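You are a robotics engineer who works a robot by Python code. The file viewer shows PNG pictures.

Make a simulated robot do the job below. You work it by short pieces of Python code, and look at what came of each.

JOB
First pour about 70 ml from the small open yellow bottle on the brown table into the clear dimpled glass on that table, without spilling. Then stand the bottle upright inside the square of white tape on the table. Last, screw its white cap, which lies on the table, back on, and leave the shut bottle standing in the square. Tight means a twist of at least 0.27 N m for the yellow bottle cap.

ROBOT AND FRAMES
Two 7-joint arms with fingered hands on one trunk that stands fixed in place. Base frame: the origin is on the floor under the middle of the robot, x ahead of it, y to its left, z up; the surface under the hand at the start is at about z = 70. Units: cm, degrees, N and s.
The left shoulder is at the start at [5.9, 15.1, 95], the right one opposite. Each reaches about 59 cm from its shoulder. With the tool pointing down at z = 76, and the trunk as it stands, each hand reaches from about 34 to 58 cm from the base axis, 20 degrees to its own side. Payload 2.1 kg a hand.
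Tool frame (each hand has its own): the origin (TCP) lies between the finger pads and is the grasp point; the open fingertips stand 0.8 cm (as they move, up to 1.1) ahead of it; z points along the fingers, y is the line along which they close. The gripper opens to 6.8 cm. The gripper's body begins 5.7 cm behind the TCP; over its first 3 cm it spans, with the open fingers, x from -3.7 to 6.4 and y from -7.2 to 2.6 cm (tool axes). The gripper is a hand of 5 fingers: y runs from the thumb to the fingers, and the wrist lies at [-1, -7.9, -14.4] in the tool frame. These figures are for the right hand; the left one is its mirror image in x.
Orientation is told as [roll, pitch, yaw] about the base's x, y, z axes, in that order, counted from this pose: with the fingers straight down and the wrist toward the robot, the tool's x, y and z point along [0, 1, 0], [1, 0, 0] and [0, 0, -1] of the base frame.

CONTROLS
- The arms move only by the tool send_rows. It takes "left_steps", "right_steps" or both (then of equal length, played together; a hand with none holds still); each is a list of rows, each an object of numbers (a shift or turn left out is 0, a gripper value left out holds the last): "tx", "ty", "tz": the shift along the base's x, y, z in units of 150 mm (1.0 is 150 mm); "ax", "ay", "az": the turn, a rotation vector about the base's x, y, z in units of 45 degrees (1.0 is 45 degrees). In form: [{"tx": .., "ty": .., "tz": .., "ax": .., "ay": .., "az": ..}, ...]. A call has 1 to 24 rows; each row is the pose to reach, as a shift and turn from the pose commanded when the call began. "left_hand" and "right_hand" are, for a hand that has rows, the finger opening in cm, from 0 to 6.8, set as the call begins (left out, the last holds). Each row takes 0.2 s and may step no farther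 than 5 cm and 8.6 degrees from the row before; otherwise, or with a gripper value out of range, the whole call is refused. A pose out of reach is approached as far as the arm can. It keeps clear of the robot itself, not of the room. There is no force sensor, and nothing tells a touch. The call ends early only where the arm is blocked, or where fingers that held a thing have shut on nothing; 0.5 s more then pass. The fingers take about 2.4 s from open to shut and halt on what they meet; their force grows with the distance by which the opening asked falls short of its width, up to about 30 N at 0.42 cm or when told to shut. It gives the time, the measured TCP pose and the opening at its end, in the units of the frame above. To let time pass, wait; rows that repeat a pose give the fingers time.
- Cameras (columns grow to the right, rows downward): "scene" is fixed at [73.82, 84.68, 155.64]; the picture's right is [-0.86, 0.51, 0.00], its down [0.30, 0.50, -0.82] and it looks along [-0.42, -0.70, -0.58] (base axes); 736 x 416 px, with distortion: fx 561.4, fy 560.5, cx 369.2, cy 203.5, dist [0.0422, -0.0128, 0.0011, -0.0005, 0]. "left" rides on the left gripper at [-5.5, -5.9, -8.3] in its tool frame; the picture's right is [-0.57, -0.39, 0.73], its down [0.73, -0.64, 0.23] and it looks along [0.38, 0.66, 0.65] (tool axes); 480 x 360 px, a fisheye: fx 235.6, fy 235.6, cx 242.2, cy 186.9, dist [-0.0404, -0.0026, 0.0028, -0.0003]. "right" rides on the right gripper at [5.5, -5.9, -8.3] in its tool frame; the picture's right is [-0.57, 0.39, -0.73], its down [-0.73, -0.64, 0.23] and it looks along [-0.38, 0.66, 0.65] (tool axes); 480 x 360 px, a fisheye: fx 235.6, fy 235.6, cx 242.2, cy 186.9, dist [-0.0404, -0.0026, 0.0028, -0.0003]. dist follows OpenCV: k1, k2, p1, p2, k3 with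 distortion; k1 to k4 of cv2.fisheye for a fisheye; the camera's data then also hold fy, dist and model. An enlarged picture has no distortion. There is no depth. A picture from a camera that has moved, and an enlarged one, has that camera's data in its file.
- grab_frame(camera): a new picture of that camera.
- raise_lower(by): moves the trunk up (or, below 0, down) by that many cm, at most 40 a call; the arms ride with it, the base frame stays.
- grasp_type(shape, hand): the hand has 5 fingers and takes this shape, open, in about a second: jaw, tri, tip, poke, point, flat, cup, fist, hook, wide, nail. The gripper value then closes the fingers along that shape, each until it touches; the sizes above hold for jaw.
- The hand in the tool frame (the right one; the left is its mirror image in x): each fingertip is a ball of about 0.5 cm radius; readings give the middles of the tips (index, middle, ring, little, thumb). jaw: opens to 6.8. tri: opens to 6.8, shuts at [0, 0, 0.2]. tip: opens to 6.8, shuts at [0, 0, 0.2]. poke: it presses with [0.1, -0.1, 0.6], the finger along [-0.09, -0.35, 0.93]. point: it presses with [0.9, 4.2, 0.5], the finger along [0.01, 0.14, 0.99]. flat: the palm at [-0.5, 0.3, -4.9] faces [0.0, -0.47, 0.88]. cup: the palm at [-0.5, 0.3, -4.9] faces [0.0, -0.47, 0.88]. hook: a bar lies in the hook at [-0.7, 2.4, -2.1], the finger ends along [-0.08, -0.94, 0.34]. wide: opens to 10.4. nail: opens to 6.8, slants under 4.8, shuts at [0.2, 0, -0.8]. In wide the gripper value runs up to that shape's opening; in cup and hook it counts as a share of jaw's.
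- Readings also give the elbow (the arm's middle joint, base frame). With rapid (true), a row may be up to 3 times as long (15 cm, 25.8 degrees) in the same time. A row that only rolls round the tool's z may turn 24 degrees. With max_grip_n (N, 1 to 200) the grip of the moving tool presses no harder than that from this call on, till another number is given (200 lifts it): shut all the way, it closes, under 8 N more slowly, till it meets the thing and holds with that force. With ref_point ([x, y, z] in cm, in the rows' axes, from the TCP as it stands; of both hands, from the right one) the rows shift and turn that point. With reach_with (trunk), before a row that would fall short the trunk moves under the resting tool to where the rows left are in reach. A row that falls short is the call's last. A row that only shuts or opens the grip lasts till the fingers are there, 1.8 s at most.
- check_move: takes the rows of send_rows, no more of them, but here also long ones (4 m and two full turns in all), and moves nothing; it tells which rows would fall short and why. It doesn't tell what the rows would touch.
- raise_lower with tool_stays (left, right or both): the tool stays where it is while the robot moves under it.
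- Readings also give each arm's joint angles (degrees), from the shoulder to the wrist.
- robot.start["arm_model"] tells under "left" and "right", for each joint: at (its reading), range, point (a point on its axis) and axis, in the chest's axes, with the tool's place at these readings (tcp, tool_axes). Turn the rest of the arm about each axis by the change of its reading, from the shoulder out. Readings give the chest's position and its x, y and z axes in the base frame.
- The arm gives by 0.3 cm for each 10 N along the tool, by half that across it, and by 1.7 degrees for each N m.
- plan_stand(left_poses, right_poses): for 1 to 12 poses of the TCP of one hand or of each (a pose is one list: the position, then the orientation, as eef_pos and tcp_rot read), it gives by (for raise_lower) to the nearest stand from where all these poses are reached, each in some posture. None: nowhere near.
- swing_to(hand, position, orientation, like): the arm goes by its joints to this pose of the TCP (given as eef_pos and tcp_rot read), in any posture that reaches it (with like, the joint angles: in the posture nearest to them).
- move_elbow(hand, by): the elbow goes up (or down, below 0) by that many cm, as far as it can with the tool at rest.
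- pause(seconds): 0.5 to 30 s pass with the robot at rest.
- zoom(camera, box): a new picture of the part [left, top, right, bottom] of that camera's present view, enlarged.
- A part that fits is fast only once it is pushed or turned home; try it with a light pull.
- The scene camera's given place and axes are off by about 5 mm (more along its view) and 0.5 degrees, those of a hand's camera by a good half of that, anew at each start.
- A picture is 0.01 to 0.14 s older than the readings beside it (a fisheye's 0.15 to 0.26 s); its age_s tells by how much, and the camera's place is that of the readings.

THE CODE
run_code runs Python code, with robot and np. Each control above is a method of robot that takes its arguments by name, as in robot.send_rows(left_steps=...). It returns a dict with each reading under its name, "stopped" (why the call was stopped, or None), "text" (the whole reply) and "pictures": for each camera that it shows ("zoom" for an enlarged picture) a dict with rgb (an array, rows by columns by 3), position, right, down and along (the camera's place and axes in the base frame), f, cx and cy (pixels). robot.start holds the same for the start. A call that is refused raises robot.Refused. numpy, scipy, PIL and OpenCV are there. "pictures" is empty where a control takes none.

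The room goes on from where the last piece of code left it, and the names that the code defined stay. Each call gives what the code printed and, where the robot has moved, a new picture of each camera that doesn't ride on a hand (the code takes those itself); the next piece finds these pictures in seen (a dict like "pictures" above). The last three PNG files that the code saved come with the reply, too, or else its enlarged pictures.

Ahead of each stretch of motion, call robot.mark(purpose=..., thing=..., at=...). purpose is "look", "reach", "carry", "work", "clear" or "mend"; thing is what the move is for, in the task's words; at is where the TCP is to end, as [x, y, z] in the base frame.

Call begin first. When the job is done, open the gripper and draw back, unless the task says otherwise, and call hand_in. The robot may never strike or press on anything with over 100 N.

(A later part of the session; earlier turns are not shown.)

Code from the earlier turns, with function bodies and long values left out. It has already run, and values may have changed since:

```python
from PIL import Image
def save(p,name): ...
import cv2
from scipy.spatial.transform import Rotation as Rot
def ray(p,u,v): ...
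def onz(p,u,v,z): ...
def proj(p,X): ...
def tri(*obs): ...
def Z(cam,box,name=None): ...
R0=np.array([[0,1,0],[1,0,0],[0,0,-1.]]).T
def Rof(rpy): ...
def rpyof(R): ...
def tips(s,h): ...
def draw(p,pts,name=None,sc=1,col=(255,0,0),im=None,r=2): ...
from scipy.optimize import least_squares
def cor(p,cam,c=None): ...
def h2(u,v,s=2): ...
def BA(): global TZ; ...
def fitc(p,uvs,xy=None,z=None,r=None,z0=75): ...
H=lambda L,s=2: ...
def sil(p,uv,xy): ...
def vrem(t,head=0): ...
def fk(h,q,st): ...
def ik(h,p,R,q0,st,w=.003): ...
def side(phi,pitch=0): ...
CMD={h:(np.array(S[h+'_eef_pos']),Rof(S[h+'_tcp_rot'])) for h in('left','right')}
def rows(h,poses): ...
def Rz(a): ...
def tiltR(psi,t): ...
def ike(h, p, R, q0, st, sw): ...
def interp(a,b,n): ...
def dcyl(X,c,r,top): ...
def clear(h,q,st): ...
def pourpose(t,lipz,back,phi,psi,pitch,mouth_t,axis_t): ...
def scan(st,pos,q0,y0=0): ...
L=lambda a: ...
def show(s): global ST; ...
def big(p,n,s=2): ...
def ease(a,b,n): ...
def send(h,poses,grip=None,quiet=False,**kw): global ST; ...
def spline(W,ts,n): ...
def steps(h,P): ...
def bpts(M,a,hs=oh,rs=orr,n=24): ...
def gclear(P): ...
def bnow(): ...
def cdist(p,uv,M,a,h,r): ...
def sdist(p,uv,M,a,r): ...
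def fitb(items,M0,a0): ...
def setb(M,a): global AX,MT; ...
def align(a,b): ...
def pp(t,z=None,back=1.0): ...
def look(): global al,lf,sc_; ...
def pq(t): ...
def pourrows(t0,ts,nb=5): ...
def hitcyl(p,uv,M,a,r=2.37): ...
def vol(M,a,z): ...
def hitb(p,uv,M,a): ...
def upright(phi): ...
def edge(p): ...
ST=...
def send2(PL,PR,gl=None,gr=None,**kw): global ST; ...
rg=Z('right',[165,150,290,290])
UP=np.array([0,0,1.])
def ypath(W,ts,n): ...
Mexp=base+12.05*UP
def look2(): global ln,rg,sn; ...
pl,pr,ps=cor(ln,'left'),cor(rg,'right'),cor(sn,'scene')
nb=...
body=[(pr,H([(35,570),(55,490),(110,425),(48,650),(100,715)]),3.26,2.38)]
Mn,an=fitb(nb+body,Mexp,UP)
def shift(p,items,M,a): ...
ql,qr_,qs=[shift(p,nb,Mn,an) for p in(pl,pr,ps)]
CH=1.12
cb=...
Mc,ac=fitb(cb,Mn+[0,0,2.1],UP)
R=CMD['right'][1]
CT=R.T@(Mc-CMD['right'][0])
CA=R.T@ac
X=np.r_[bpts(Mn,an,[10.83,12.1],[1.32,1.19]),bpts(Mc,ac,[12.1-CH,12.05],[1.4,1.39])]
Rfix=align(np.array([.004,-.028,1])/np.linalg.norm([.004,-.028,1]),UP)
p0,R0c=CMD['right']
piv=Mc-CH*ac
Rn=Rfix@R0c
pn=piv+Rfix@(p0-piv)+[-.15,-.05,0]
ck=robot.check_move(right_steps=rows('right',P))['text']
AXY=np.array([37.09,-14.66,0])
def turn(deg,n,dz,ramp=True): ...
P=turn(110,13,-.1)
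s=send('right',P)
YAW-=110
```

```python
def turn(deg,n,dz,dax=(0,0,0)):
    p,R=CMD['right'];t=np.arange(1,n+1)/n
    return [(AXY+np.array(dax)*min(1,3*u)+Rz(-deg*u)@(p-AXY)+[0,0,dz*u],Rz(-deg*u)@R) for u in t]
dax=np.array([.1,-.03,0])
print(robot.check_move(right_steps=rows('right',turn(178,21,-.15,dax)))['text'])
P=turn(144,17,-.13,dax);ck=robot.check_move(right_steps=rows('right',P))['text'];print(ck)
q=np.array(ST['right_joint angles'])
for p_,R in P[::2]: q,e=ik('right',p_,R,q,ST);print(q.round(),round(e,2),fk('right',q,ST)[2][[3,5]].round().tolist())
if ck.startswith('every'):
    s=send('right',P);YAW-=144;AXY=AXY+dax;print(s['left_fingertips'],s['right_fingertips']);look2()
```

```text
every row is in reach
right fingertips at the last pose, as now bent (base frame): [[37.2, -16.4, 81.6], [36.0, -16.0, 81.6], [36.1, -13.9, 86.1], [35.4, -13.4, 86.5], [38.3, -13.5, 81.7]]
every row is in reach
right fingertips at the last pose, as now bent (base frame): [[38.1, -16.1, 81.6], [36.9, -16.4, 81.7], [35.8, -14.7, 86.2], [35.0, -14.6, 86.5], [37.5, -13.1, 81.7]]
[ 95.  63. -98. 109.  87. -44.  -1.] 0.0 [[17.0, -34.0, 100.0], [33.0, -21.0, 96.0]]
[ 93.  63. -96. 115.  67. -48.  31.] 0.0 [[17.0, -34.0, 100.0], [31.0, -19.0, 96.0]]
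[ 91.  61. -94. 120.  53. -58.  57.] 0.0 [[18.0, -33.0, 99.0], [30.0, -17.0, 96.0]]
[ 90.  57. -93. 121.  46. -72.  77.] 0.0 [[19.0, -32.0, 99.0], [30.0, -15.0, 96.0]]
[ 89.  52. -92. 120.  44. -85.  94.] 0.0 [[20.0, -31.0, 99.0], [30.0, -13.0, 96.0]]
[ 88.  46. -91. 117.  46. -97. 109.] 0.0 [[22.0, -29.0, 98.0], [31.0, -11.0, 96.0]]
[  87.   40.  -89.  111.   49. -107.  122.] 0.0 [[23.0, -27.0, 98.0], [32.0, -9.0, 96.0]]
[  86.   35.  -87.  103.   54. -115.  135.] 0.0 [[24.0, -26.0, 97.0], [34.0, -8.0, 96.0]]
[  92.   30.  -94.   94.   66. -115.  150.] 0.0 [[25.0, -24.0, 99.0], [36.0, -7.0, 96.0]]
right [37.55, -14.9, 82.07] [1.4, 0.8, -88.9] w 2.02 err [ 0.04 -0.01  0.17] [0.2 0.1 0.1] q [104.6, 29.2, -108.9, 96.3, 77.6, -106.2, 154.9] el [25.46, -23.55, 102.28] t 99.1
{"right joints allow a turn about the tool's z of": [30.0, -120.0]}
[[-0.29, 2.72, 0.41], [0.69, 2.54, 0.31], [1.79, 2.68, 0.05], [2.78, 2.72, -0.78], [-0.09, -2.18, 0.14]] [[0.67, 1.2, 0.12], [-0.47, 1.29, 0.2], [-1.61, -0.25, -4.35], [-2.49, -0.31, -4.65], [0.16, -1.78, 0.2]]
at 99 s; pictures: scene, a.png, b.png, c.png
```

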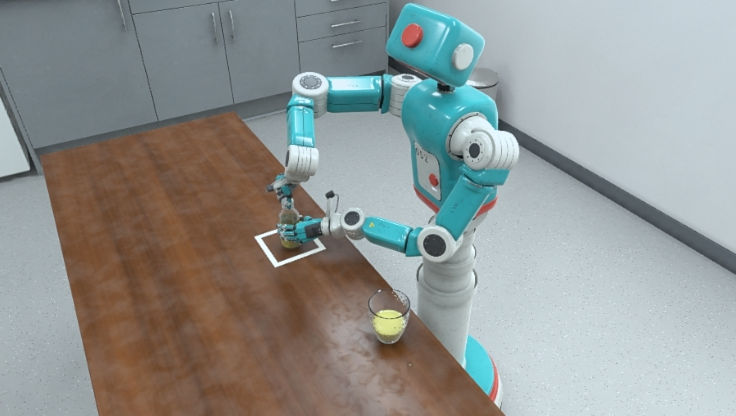

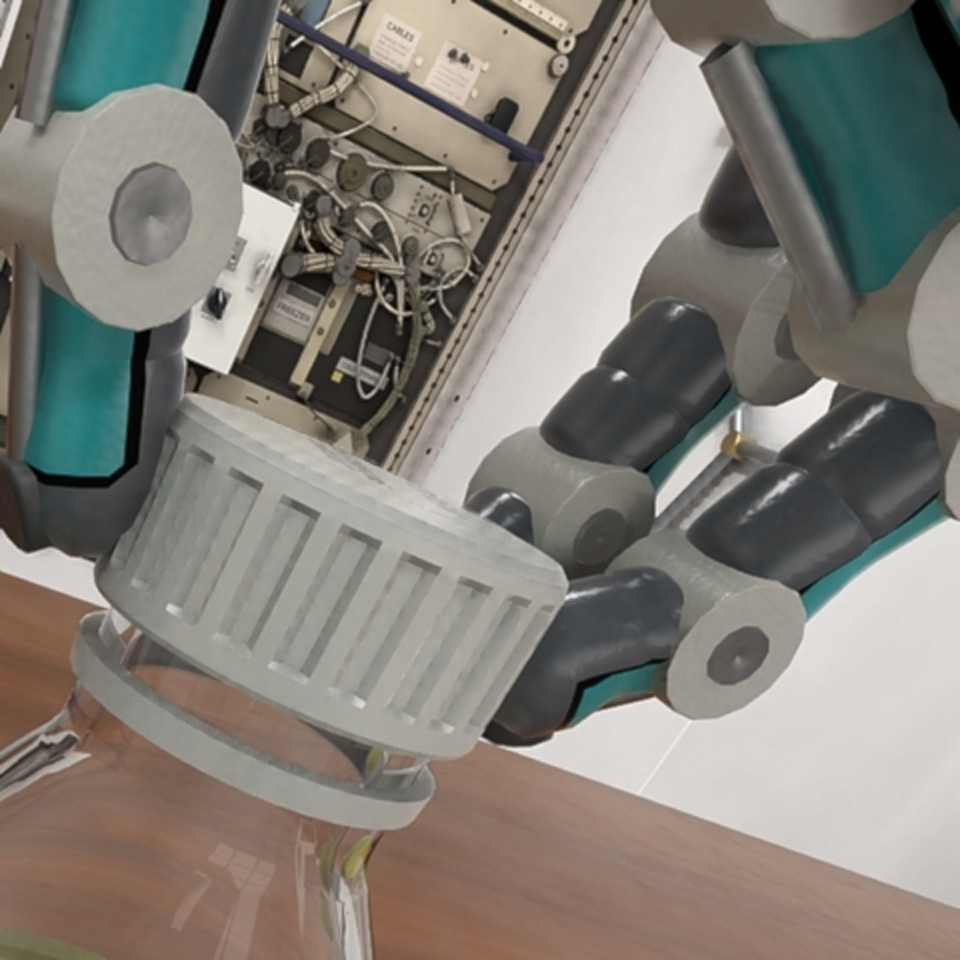

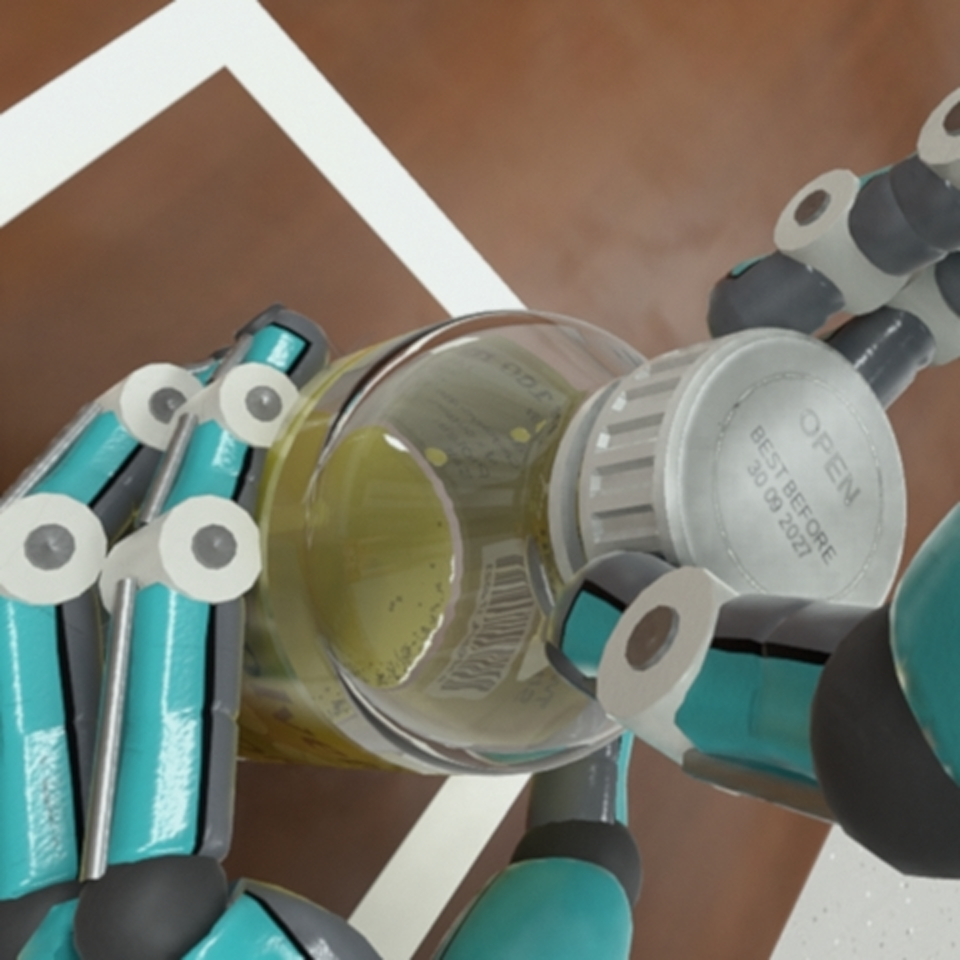

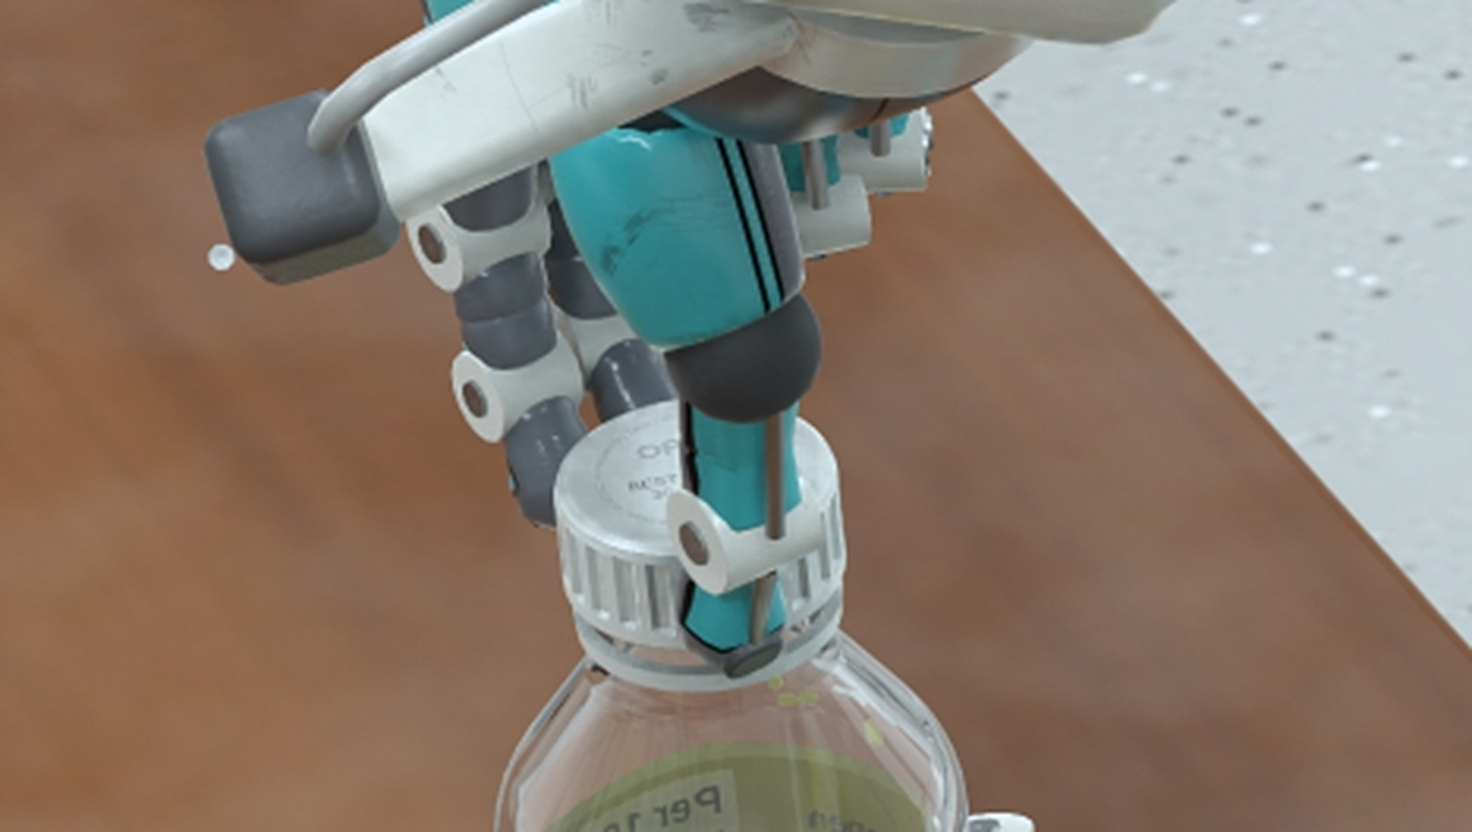

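```python
def gap(p,ring,capb):
    p=cor(p,'left')
    def res(x): return np.r_[cdist(p,H(ring),Mn+x[:3],UP,10.83,1.32),cdist(p,H(capb),Mn+x[:3],UP,11.04+x[3],1.4),x[:3]*.02]
    s=least_squares(res,[.05,-.1,.01,.3]);print(s.x.round(3),np.abs(s.fun).max().round(3))
gap(ln,[(71,664),(115,720),(200,775),(300,815),(370,830),(412,822)],[(95,580),(140,628),(220,676),(300,716),(380,748),(445,759)])
print(CMD['right'])
def rpose(yaw,z,ct=(-.15,-.15)):
    R=Rz(yaw)@R0;return np.array([AXY[0],AXY[1],z])-R@np.array([*ct,0]),R
for sq in ([-80,-40,0,40,80],):
    print(robot.check_move(right_steps=rows('right',[rpose(y,82) for y in sq]))['text'])
def rows_z(yaws,z):
    o=rows('right',[rpose(y,z) for y in yaws]);return o
print(robot.check_move(right_steps=rows_z(list(range(-70,211,20))+[170,130,90,50,10,-30,-70,-100,-120],82))['text'])
```

```text
[ 0.179 -0.208 -0.195  0.377] 0.013
(array([ 37.514, -14.886,  81.901]), array([[ 1.   ,  0.018,  0.026],
       [ 0.017, -1.   ,  0.012],
       [ 0.026, -0.011, -1.   ]]))
every row is in reach
right fingertips at the last pose, as now bent (base frame): [[36.7, -13.2, 81.8], [37.8, -13.2, 81.8], [38.6, -15.1, 86.3], [39.4, -15.3, 86.7], [36.6, -16.2, 81.8]]
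right hand would fall short: row 10, 11, 12, 13, 14, 15, 16, 17, 18 (row 10: joint 3, 7 at its end (1 is at the shoulder); short by 0.1 cm and 114.0 degrees; another posture of the arm reaches the last pose; with reach_with the robot looks for a place from which the rows are in reach)
right fingertips at the last pose, as now bent (base frame): [[37.2, -16.2, 81.8], [36.1, -15.9, 81.8], [36.0, -13.8, 86.3], [35.4, -13.3, 86.7], [38.3, -13.4, 81.8]]
at 99 s; pictures: scene
```

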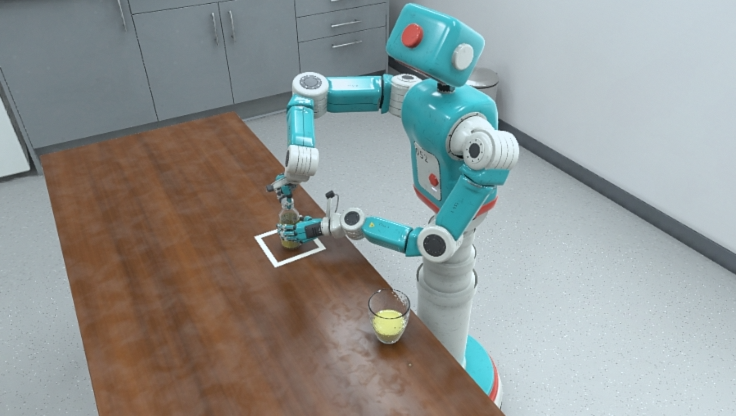

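```python
def rows(h,poses):
    p0,Rr=CMD[h];o=[];prev=np.zeros(3)
    for p,R in poses:
        d=(np.array(p)-p0)/15;a=Rot.from_matrix(R@Rr.T).as_rotvec(degrees=True);n=np.linalg.norm(a)
        if n>1e-6:
            b=a*(n-360)/n
            if np.linalg.norm(b-prev)<np.linalg.norm(a-prev):a=b
        prev=a;o.append(dict(zip(['tx','ty','tz','ax','ay','az'],map(float,np.r_[d,a/45].round(6)))))
    return o
P=interp(CMD['right'],rpose(-115,81.9,(-.3,-.17)),4)
ck=robot.check_move(right_steps=rows('right',P+[rpose(y,81.95,(0,0)) for y in(-60,0,60,120,160,180,140,100,50,0,-50,-90,-115)]))['text'];print(ck)
if ck.startswith('every'):
    s=send('right',P)
    p0=CMD['right'][0];pc2=np.array([AXY[0],AXY[1],81.95])
    yw=[-105,-87,-65,-42,-19,4,27,50,73,96,119,140,158,172,180]
    P=[(p0+(pc2-p0)*u,Rz(-115)@R0) for u in(.05,.2,.6,1)]+[(pc2,Rz(y)@R0) for y in yw]
    s=send('right',P,grip=4.6);YAW=180;print(s['left_fingertips'],s['right_fingertips']);look2()
```

```text
every row is in reach
right fingertips at the last pose, as now bent (base frame): [[37.2, -16.0, 81.7], [36.1, -15.7, 81.7], [35.9, -13.7, 86.2], [35.2, -13.3, 86.6], [38.1, -13.1, 81.7]]
right [37.42, -14.92, 82.0] [-0.2, 0.2, -114.8] w 1.95 err [0.03 0.05 0.1 ] [0.3 0.1 0.2] q [106.8, 21.8, -116.5, 79.4, 96.0, -105.2, 168.5] el [25.95, -21.17, 103.27] t 100.4
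{"right joints allow a turn about the tool's z of": [10.0, -150.0]}
right [37.3, -14.71, 82.03] [-0.2, -0.1, -179.9] w 4.44 err [ 0.11 -0.02  0.08] [0.2 0.1 0.1] q [98.2, 22.0, -105.9, 51.9, 118.1, -110.4, -150.1] el [26.23, -20.94, 100.63] t 105.5
{"right joints allow a turn about the tool's z of": [130.0, -30.0]}
[[-0.4, 2.7, 0.35], [0.69, 2.54, 0.31], [1.72, 2.71, -0.05], [2.78, 2.72, -0.78], [-0.09, -2.18, 0.14]] [[0.64, 2.73, 0.2], [-0.57, 2.69, 0.21], [-1.66, -0.55, -3.71], [-2.39, -0.62, -4.04], [-0.03, -2.85, 0.19]]
at 106 s; pictures: scene, a.png, b.png, c.png
```

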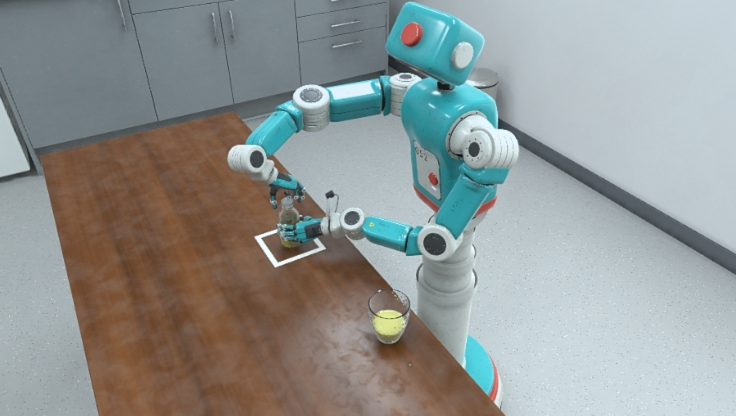

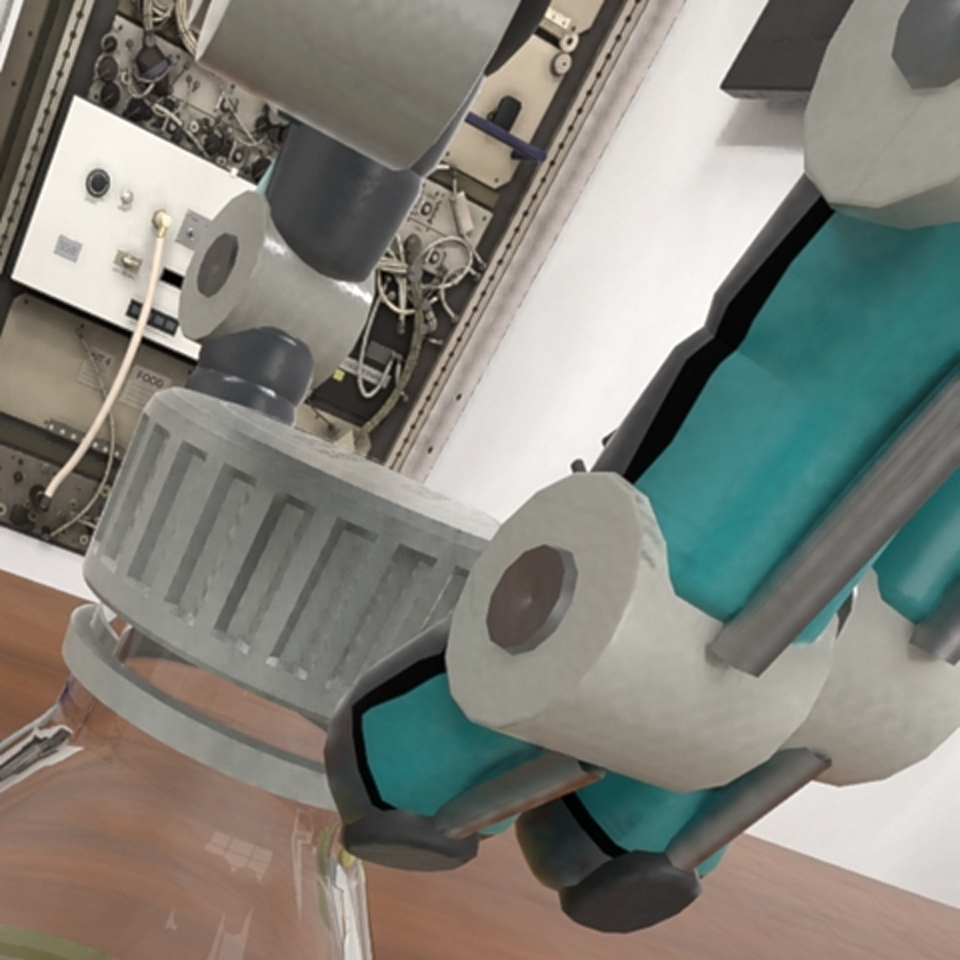

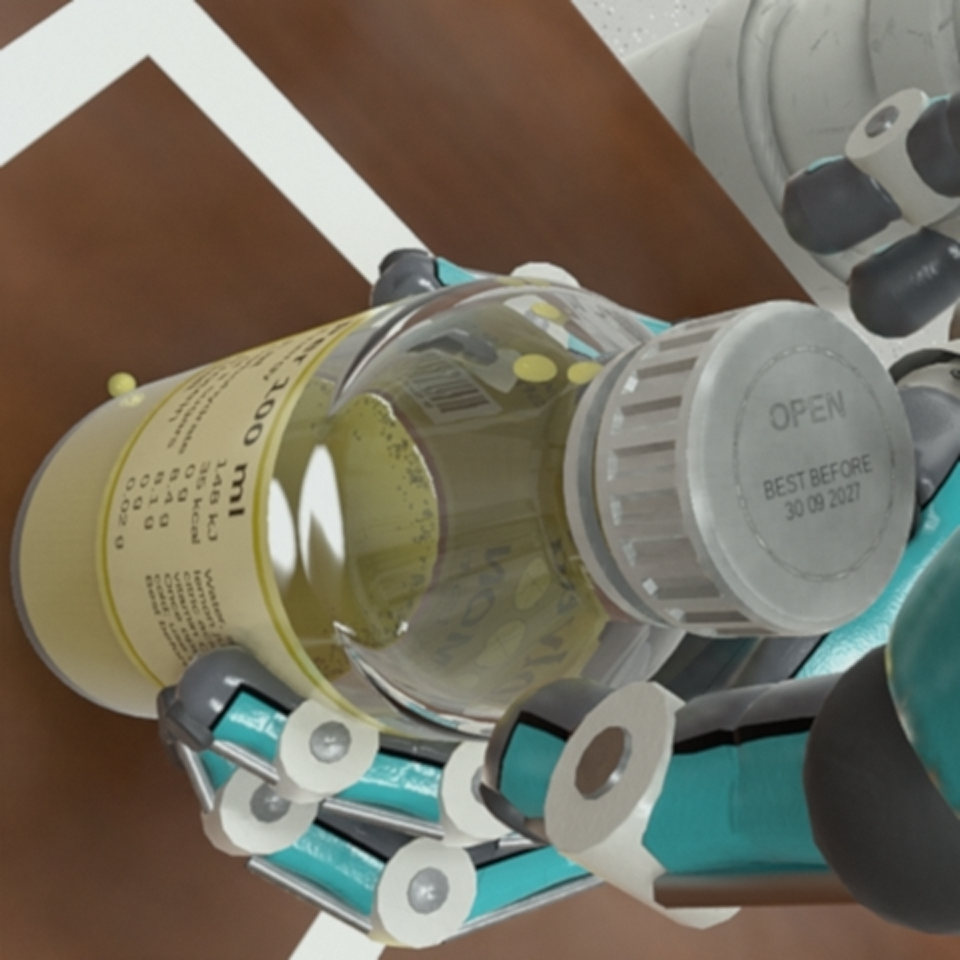

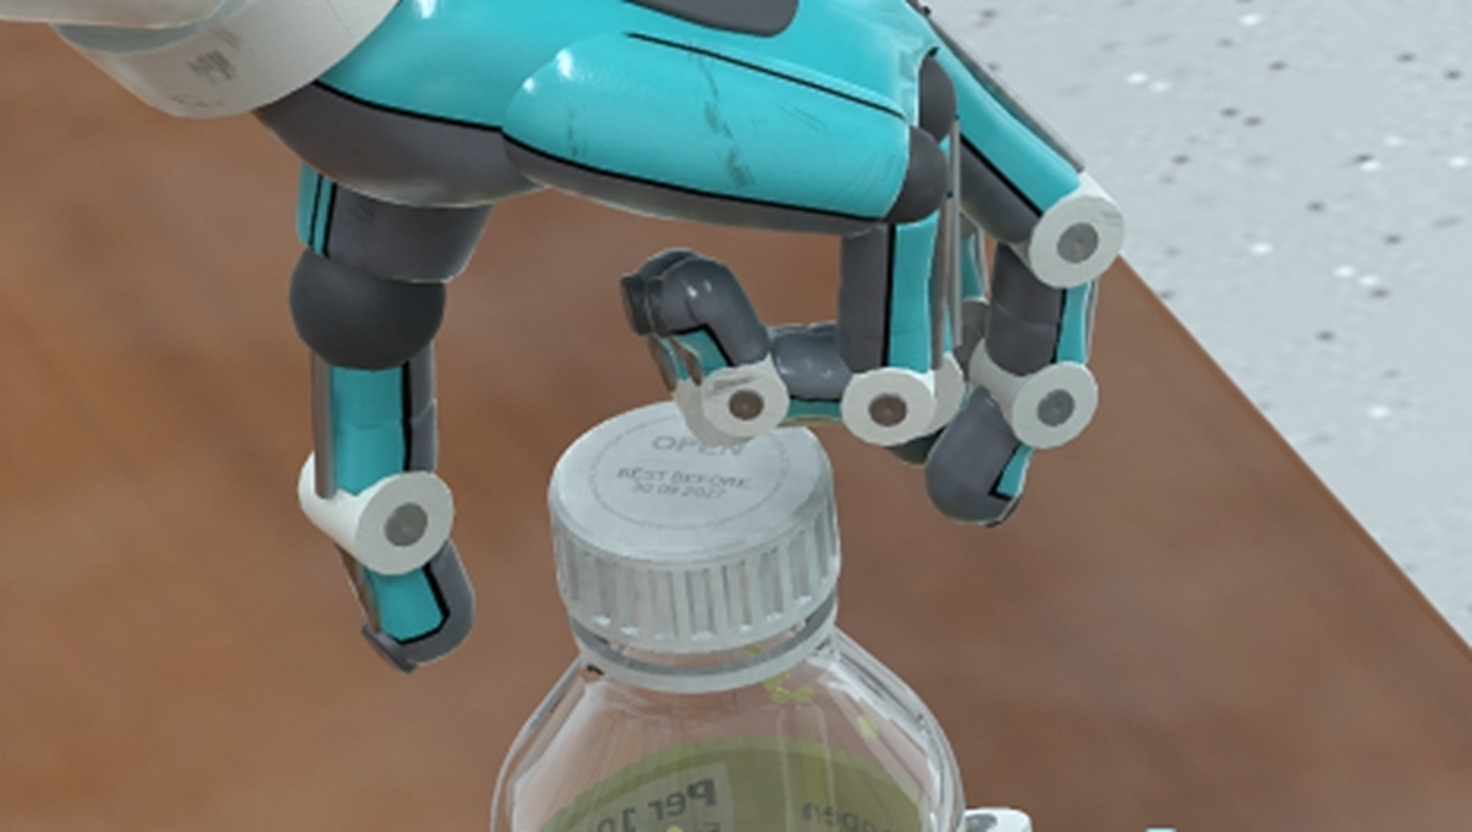

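```python
AXY=np.array([37.19,-14.65,0])
s=send('right',ease(CMD['right'],(np.array([37.12,-14.6,81.93]),CMD['right'][1]),5),grip=0,max_grip_n=30);print(s['right_fingertips'])
f0=np.array(s['right_fingertips']);shots=[]
def snap():
    a=Z('right',[165,180,270,285]);b=Z('left',[230,90,350,275]);shots.append(np.vstack([a['rgb'],b['rgb']]))
    Image.fromarray(np.hstack(shots[-4:])).save('d.png')
def wind(): f=np.array(ST['right_fingertips'])-f0;return (f[0,0]+f[1,0])/2-f[4,0]
snap()
for deg,n in((102,12),(68,8),(51,6)):
    s=send('right',turn(deg,n,-.29*deg/360));YAW-=deg;print(YAW,'wind',round(wind(),2),s['left_fingertips'],s['right_fingertips']);snap()
    if wind()>.4 or s['stopped']:break
sn=Z('scene',[265,180,313,216]);big(sn,'c.png');ln=Z('left',[245,50,375,180]);big(ln,'a.png')
```

```text
right [37.26, -14.61, 82.13] [-0.1, -0.1, -180.0] w 1.87 err [ 0.14 -0.01  0.2 ] [ 0.1  0.1 -0. ] q [98.1, 22.1, -105.7, 52.5, 118.1, -110.0, -149.4] el [26.23, -20.94, 100.63] t 107.7
{"right joints allow a turn about the tool's z of": [130.0, -30.0]}
[[0.68, 1.44, 0.2], [-0.64, 1.52, 0.1], [-1.61, -0.53, -4.22], [-2.39, -0.57, -4.51], [0.03, -1.53, 0.06]]
right [37.36, -14.48, 81.82] [0.1, 0.0, 78.1] w 1.72 err [ 0.11  0.11 -0.03] [0.  0.1 0.1] q [103.1, 56.3, -109.4, 93.9, 123.1, -49.6, -56.4] el [19.17, -32.33, 101.63] t 110.8
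{"right joints allow a turn about the tool's z of": [30.0, -130.0]}
78 wind -0.74 [[-0.41, 2.53, 0.42], [0.77, 2.64, 0.18], [1.72, 2.71, -0.05], [2.78, 2.72, -0.78], [-0.03, -2.14, 0.24]] [[0.46, 1.43, 0.27], [-0.55, 1.22, 0.18], [-1.69, -0.23, -4.24], [-2.41, -0.42, -4.62], [0.7, -1.7, 0.08]]
right [37.23, -14.67, 81.88] [0.0, -0.4, 10.4] w 1.82 err [-0.04  0.02  0.09] [ 0.1 -0.4  0.4] q [110.5, 59.3, -118.3, 122.7, 49.1, -53.1, 69.8] el [17.92, -32.92, 102.66] t 113.0
{"right joints allow a turn about the tool's z of": [130.0, -30.0]}
10 wind 0.4 [[-0.41, 2.71, 0.4], [0.77, 2.64, 0.18], [1.72, 2.71, -0.05], [2.78, 2.72, -0.78], [-0.03, -2.14, 0.24]] [[0.8, 1.15, 0.16], [-0.51, 1.52, 0.17], [-1.69, -0.23, -4.24], [-2.41, -0.42, -4.62], [-0.25, -1.75, 0.16]]
at 113 s; pictures: scene, d.png, c.png, a.png
```

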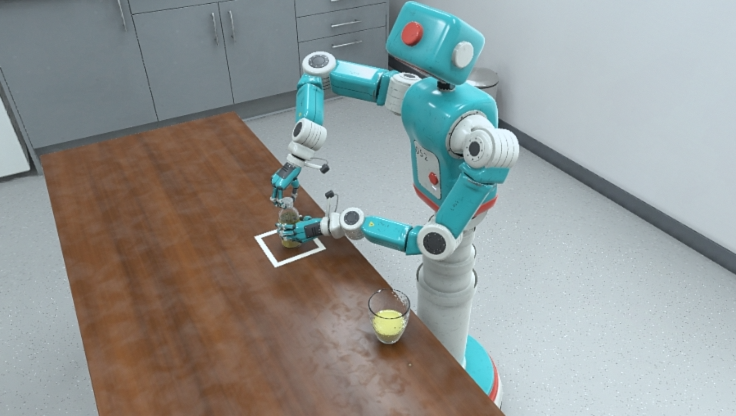

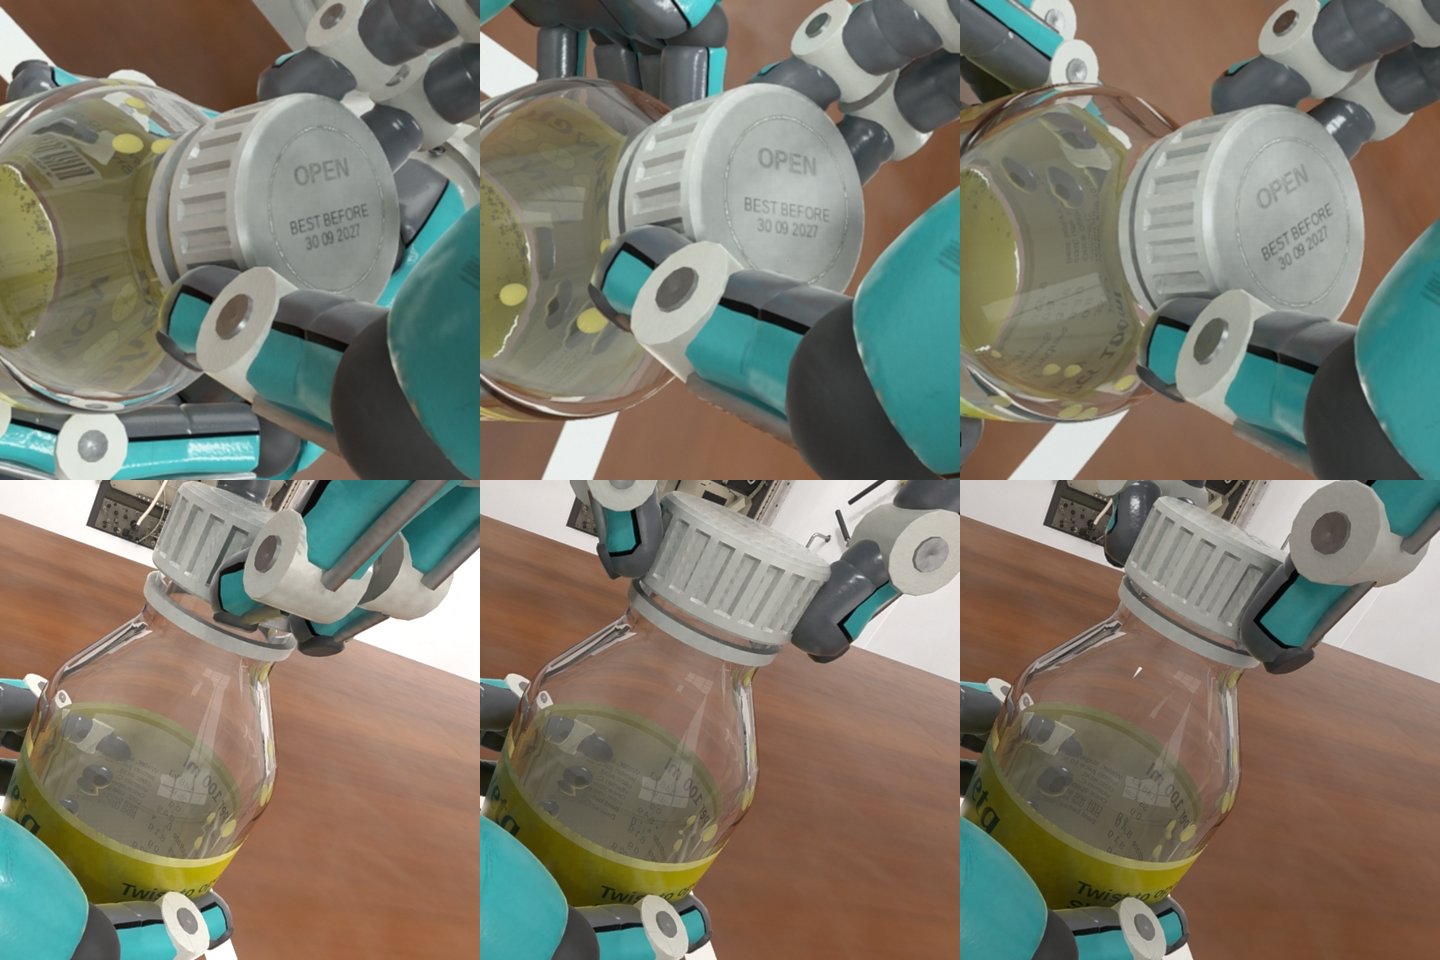

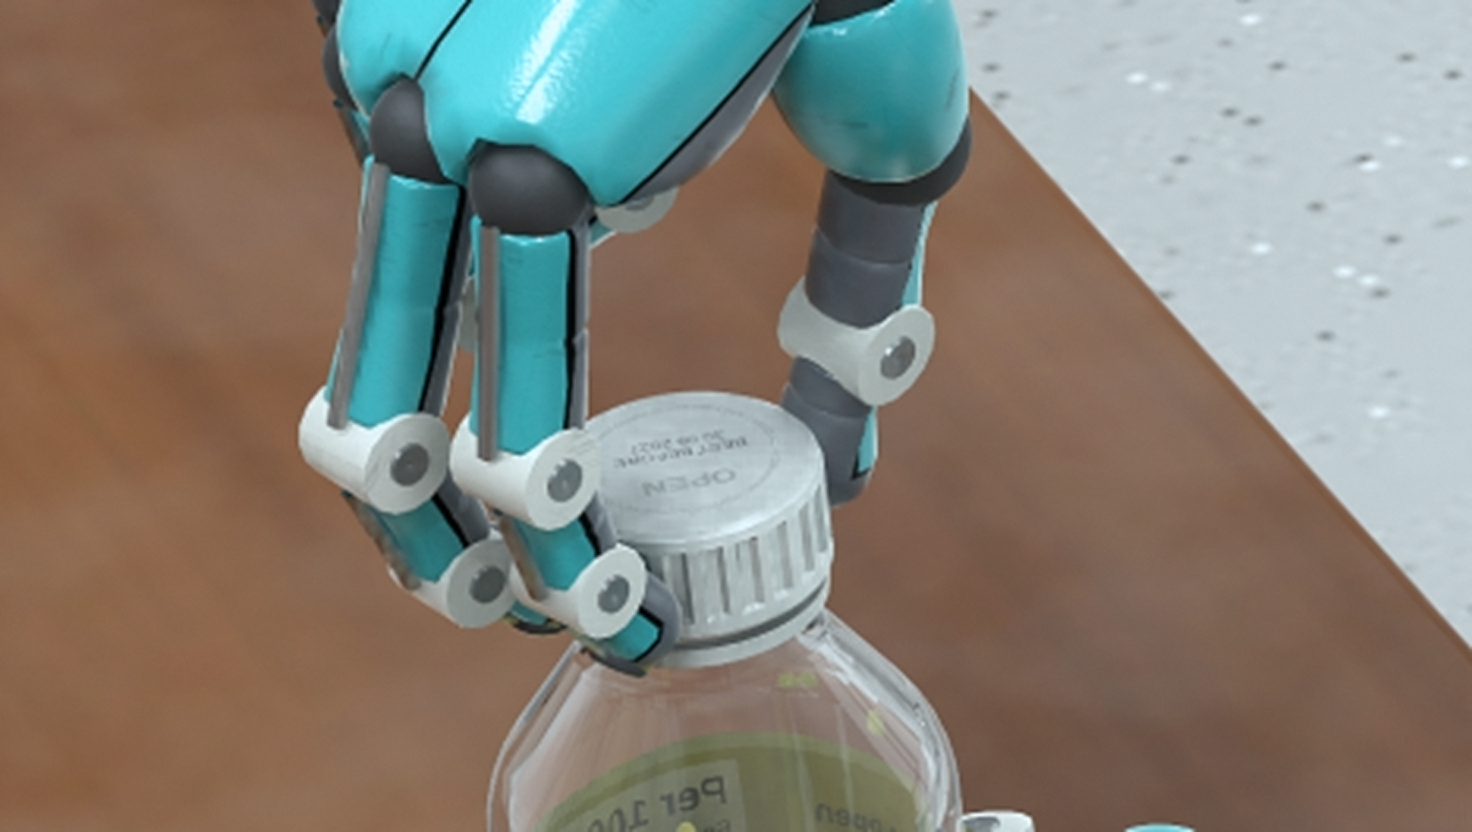

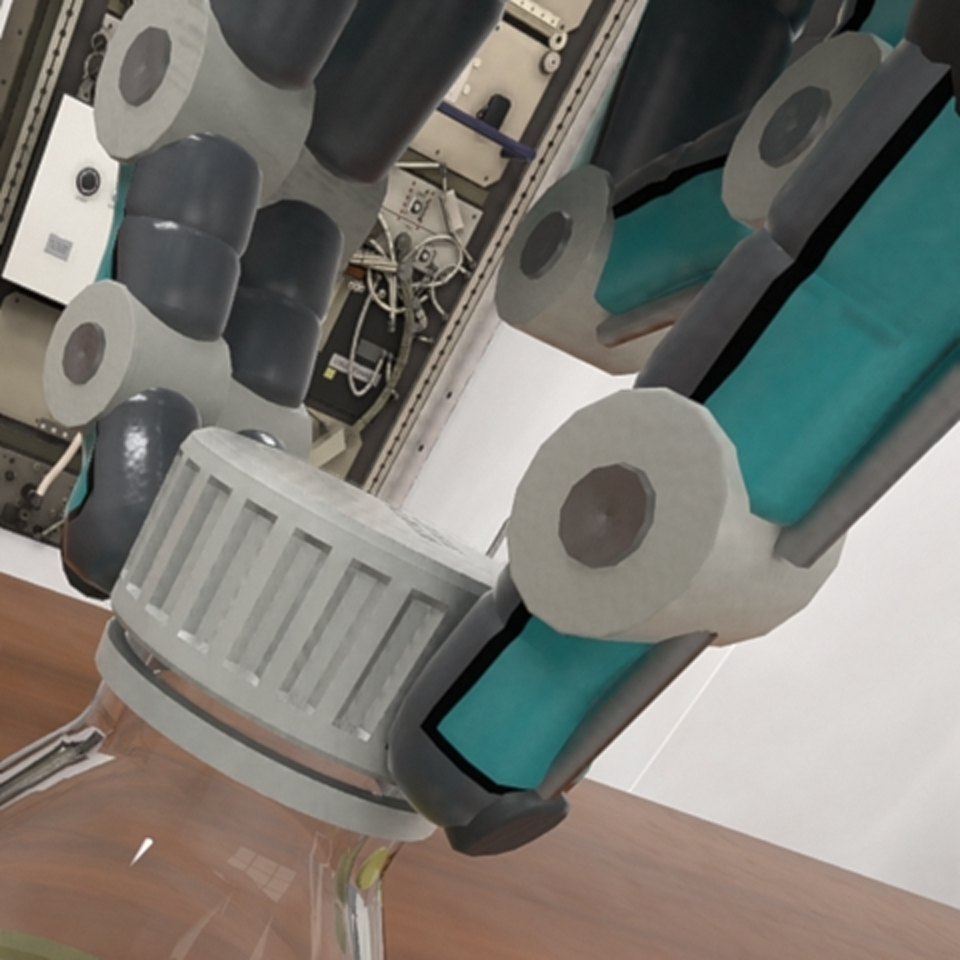

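```python
def bg(): return Z('left',[130,5,290,90])
def rot_between(a,b,mask=None):
    g0,g1=[cv2.cvtColor(x['rgb'],cv2.COLOR_RGB2GRAY) for x in(a,b)]
    g1=np.clip(g1*(g0.mean()/g1.mean()),0,255).astype(np.uint8)
    p0=cv2.goodFeaturesToTrack(g0,150,.02,6,mask=mask);p1,ok,_=cv2.calcOpticalFlowPyrLK(g0,g1,p0,None,winSize=(15,15))
    A=np.array([ray(a,*u[0])[1] for u in p0]);B=np.array([ray(a,*u[0])[1] for u in p1]);k=ok[:,0]>0
    k&=np.linalg.norm((B-A)-np.median(B-A,0),axis=1)<.01
    for _ in range(4):
        r_,_x=Rot.align_vectors(A[k],B[k]);e=np.linalg.norm(r_.apply(B)-A,axis=1);k=e<2*np.median(e[k])
    return r_.as_rotvec(degrees=True).round(2),int(k.sum())
BG=[bg()];caps=[Z('scene',[277,193,301,213])];shots=[];snap()
s=send('right',turn(21,4,-.01));YAW-=21;print(YAW,'wind',round(wind(),2),s['left_tcp_rot'],s['left_fingertips'],s['right_fingertips']);snap()
BG.append(bg());caps.append(Z('scene',[277,193,301,213]));print(rot_between(BG[0],BG[-1]))
Image.fromarray(np.hstack([c['rgb'][:,120:620] for c in caps])).save('c.png');save(BG[-1],'a.png')
```

```text
right [37.28, -14.64, 81.93] [0.0, -0.2, -10.3] w 2.11 err [0.03 0.07 0.15] [-0.  -0.2  0.7] q [107.4, 53.4, -114.3, 123.9, 46.1, -70.8, 92.9] el [19.89, -31.29, 102.41] t 114.1
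{"right joints allow a turn about the tool's z of": [110.0, -50.0]}
-11 wind 0.48 [-75.8, -1.5, 15.4] [[-0.42, 2.75, 0.39], [0.66, 2.63, 0.15], [1.72, 2.71, -0.05], [2.76, 2.76, -0.86], [-0.02, -2.14, 0.1]] [[0.6, 0.94, 0.1], [-0.51, 1.52, 0.17], [-1.69, -0.23, -4.24], [-2.41, -0.42, -4.62], [-0.43, -1.62, 0.09]]
(array([ 0.08, -0.17, -0.21]), 103)
at 114 s; pictures: scene, d.png, c.png, a.png
```

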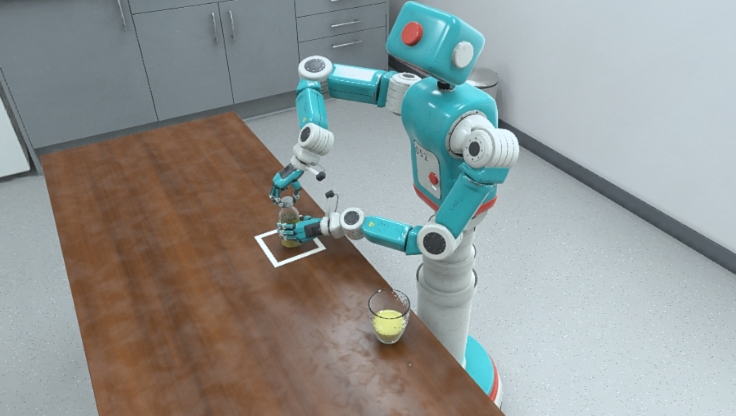

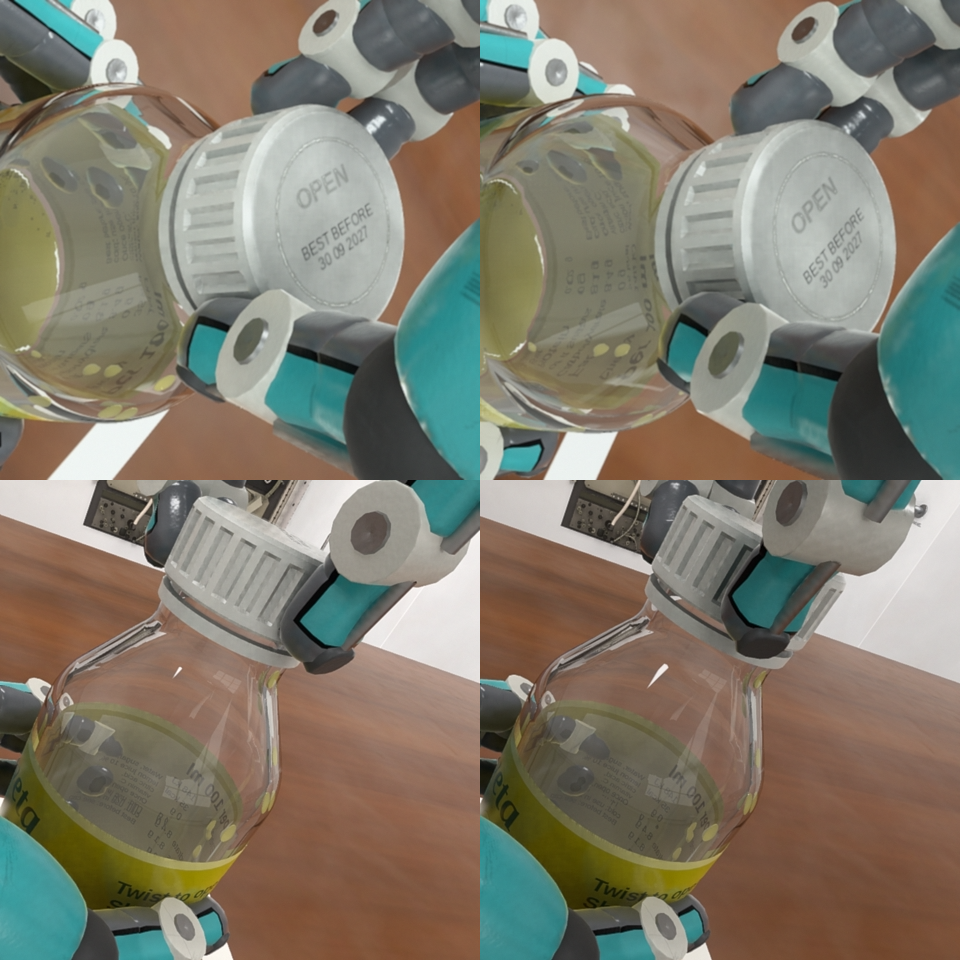

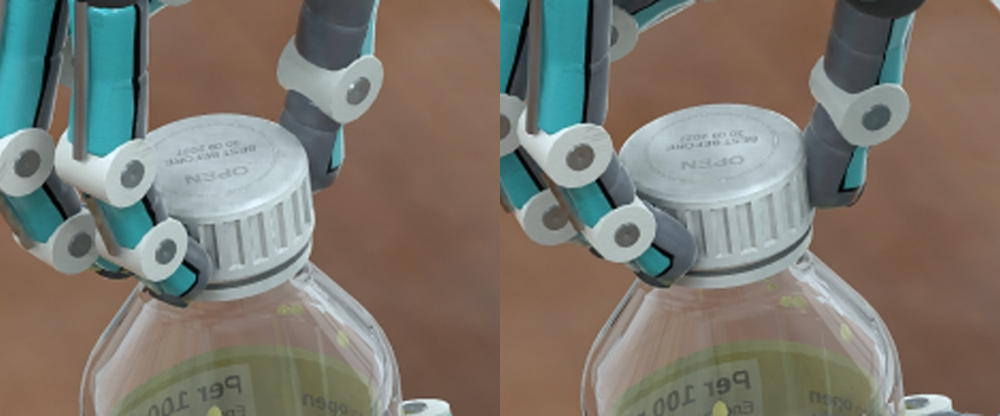

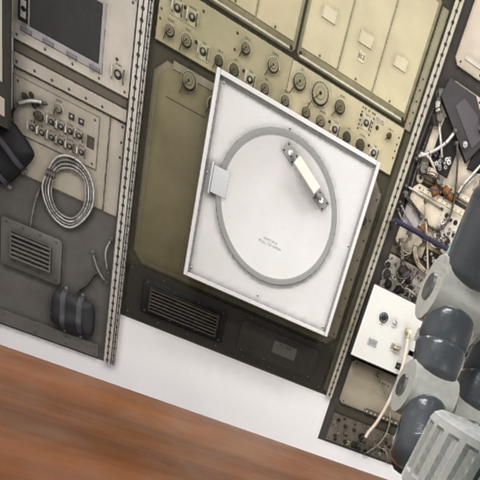

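```python
s=send('right',turn(14,3,0));YAW-=14;print(YAW,'wind',round(wind(),2),s['left_tcp_rot'],s['left_eef_pos'],s['left_fingertips'],s['right_fingertips']);snap()
BG.append(bg());caps.append(Z('scene',[277,193,301,213]));print(rot_between(BG[0],BG[-1]))
Image.fromarray(np.hstack([c['rgb'][:,120:620] for c in caps])).save('c.png')
sf=Z('scene',[245,185,345,260]);big(sf,'a.png')
```

```text
right [37.34, -14.55, 81.87] [0.5, -0.3, -24.2] w 2.05 err [0.11 0.17 0.09] [ 0.3 -0.5  0.8] q [107.1, 48.2, -114.0, 122.3, 48.2, -80.2, 107.1] el [21.4, -30.02, 102.73] t 115.1
{"right joints allow a turn about the tool's z of": [90.0, -60.0]}
-25 wind 0.66 [-75.7, -1.7, 15.2] [37.01, -15.63, 76.0] [[-0.44, 2.59, 0.47], [0.66, 2.63, 0.15], [1.85, 2.62, 0.0], [2.76, 2.84, -0.87], [0.06, -2.17, 0.14]] [[0.46, 0.94, 0.07], [-0.59, 1.55, 0.23], [-1.69, -0.23, -4.24], [-2.41, -0.42, -4.62], [-0.71, -1.59, -0.05]]
(array([ 0.09, -0.33, -0.32]), 111)
at 115 s; pictures: scene, d.png, c.png, a.png
```

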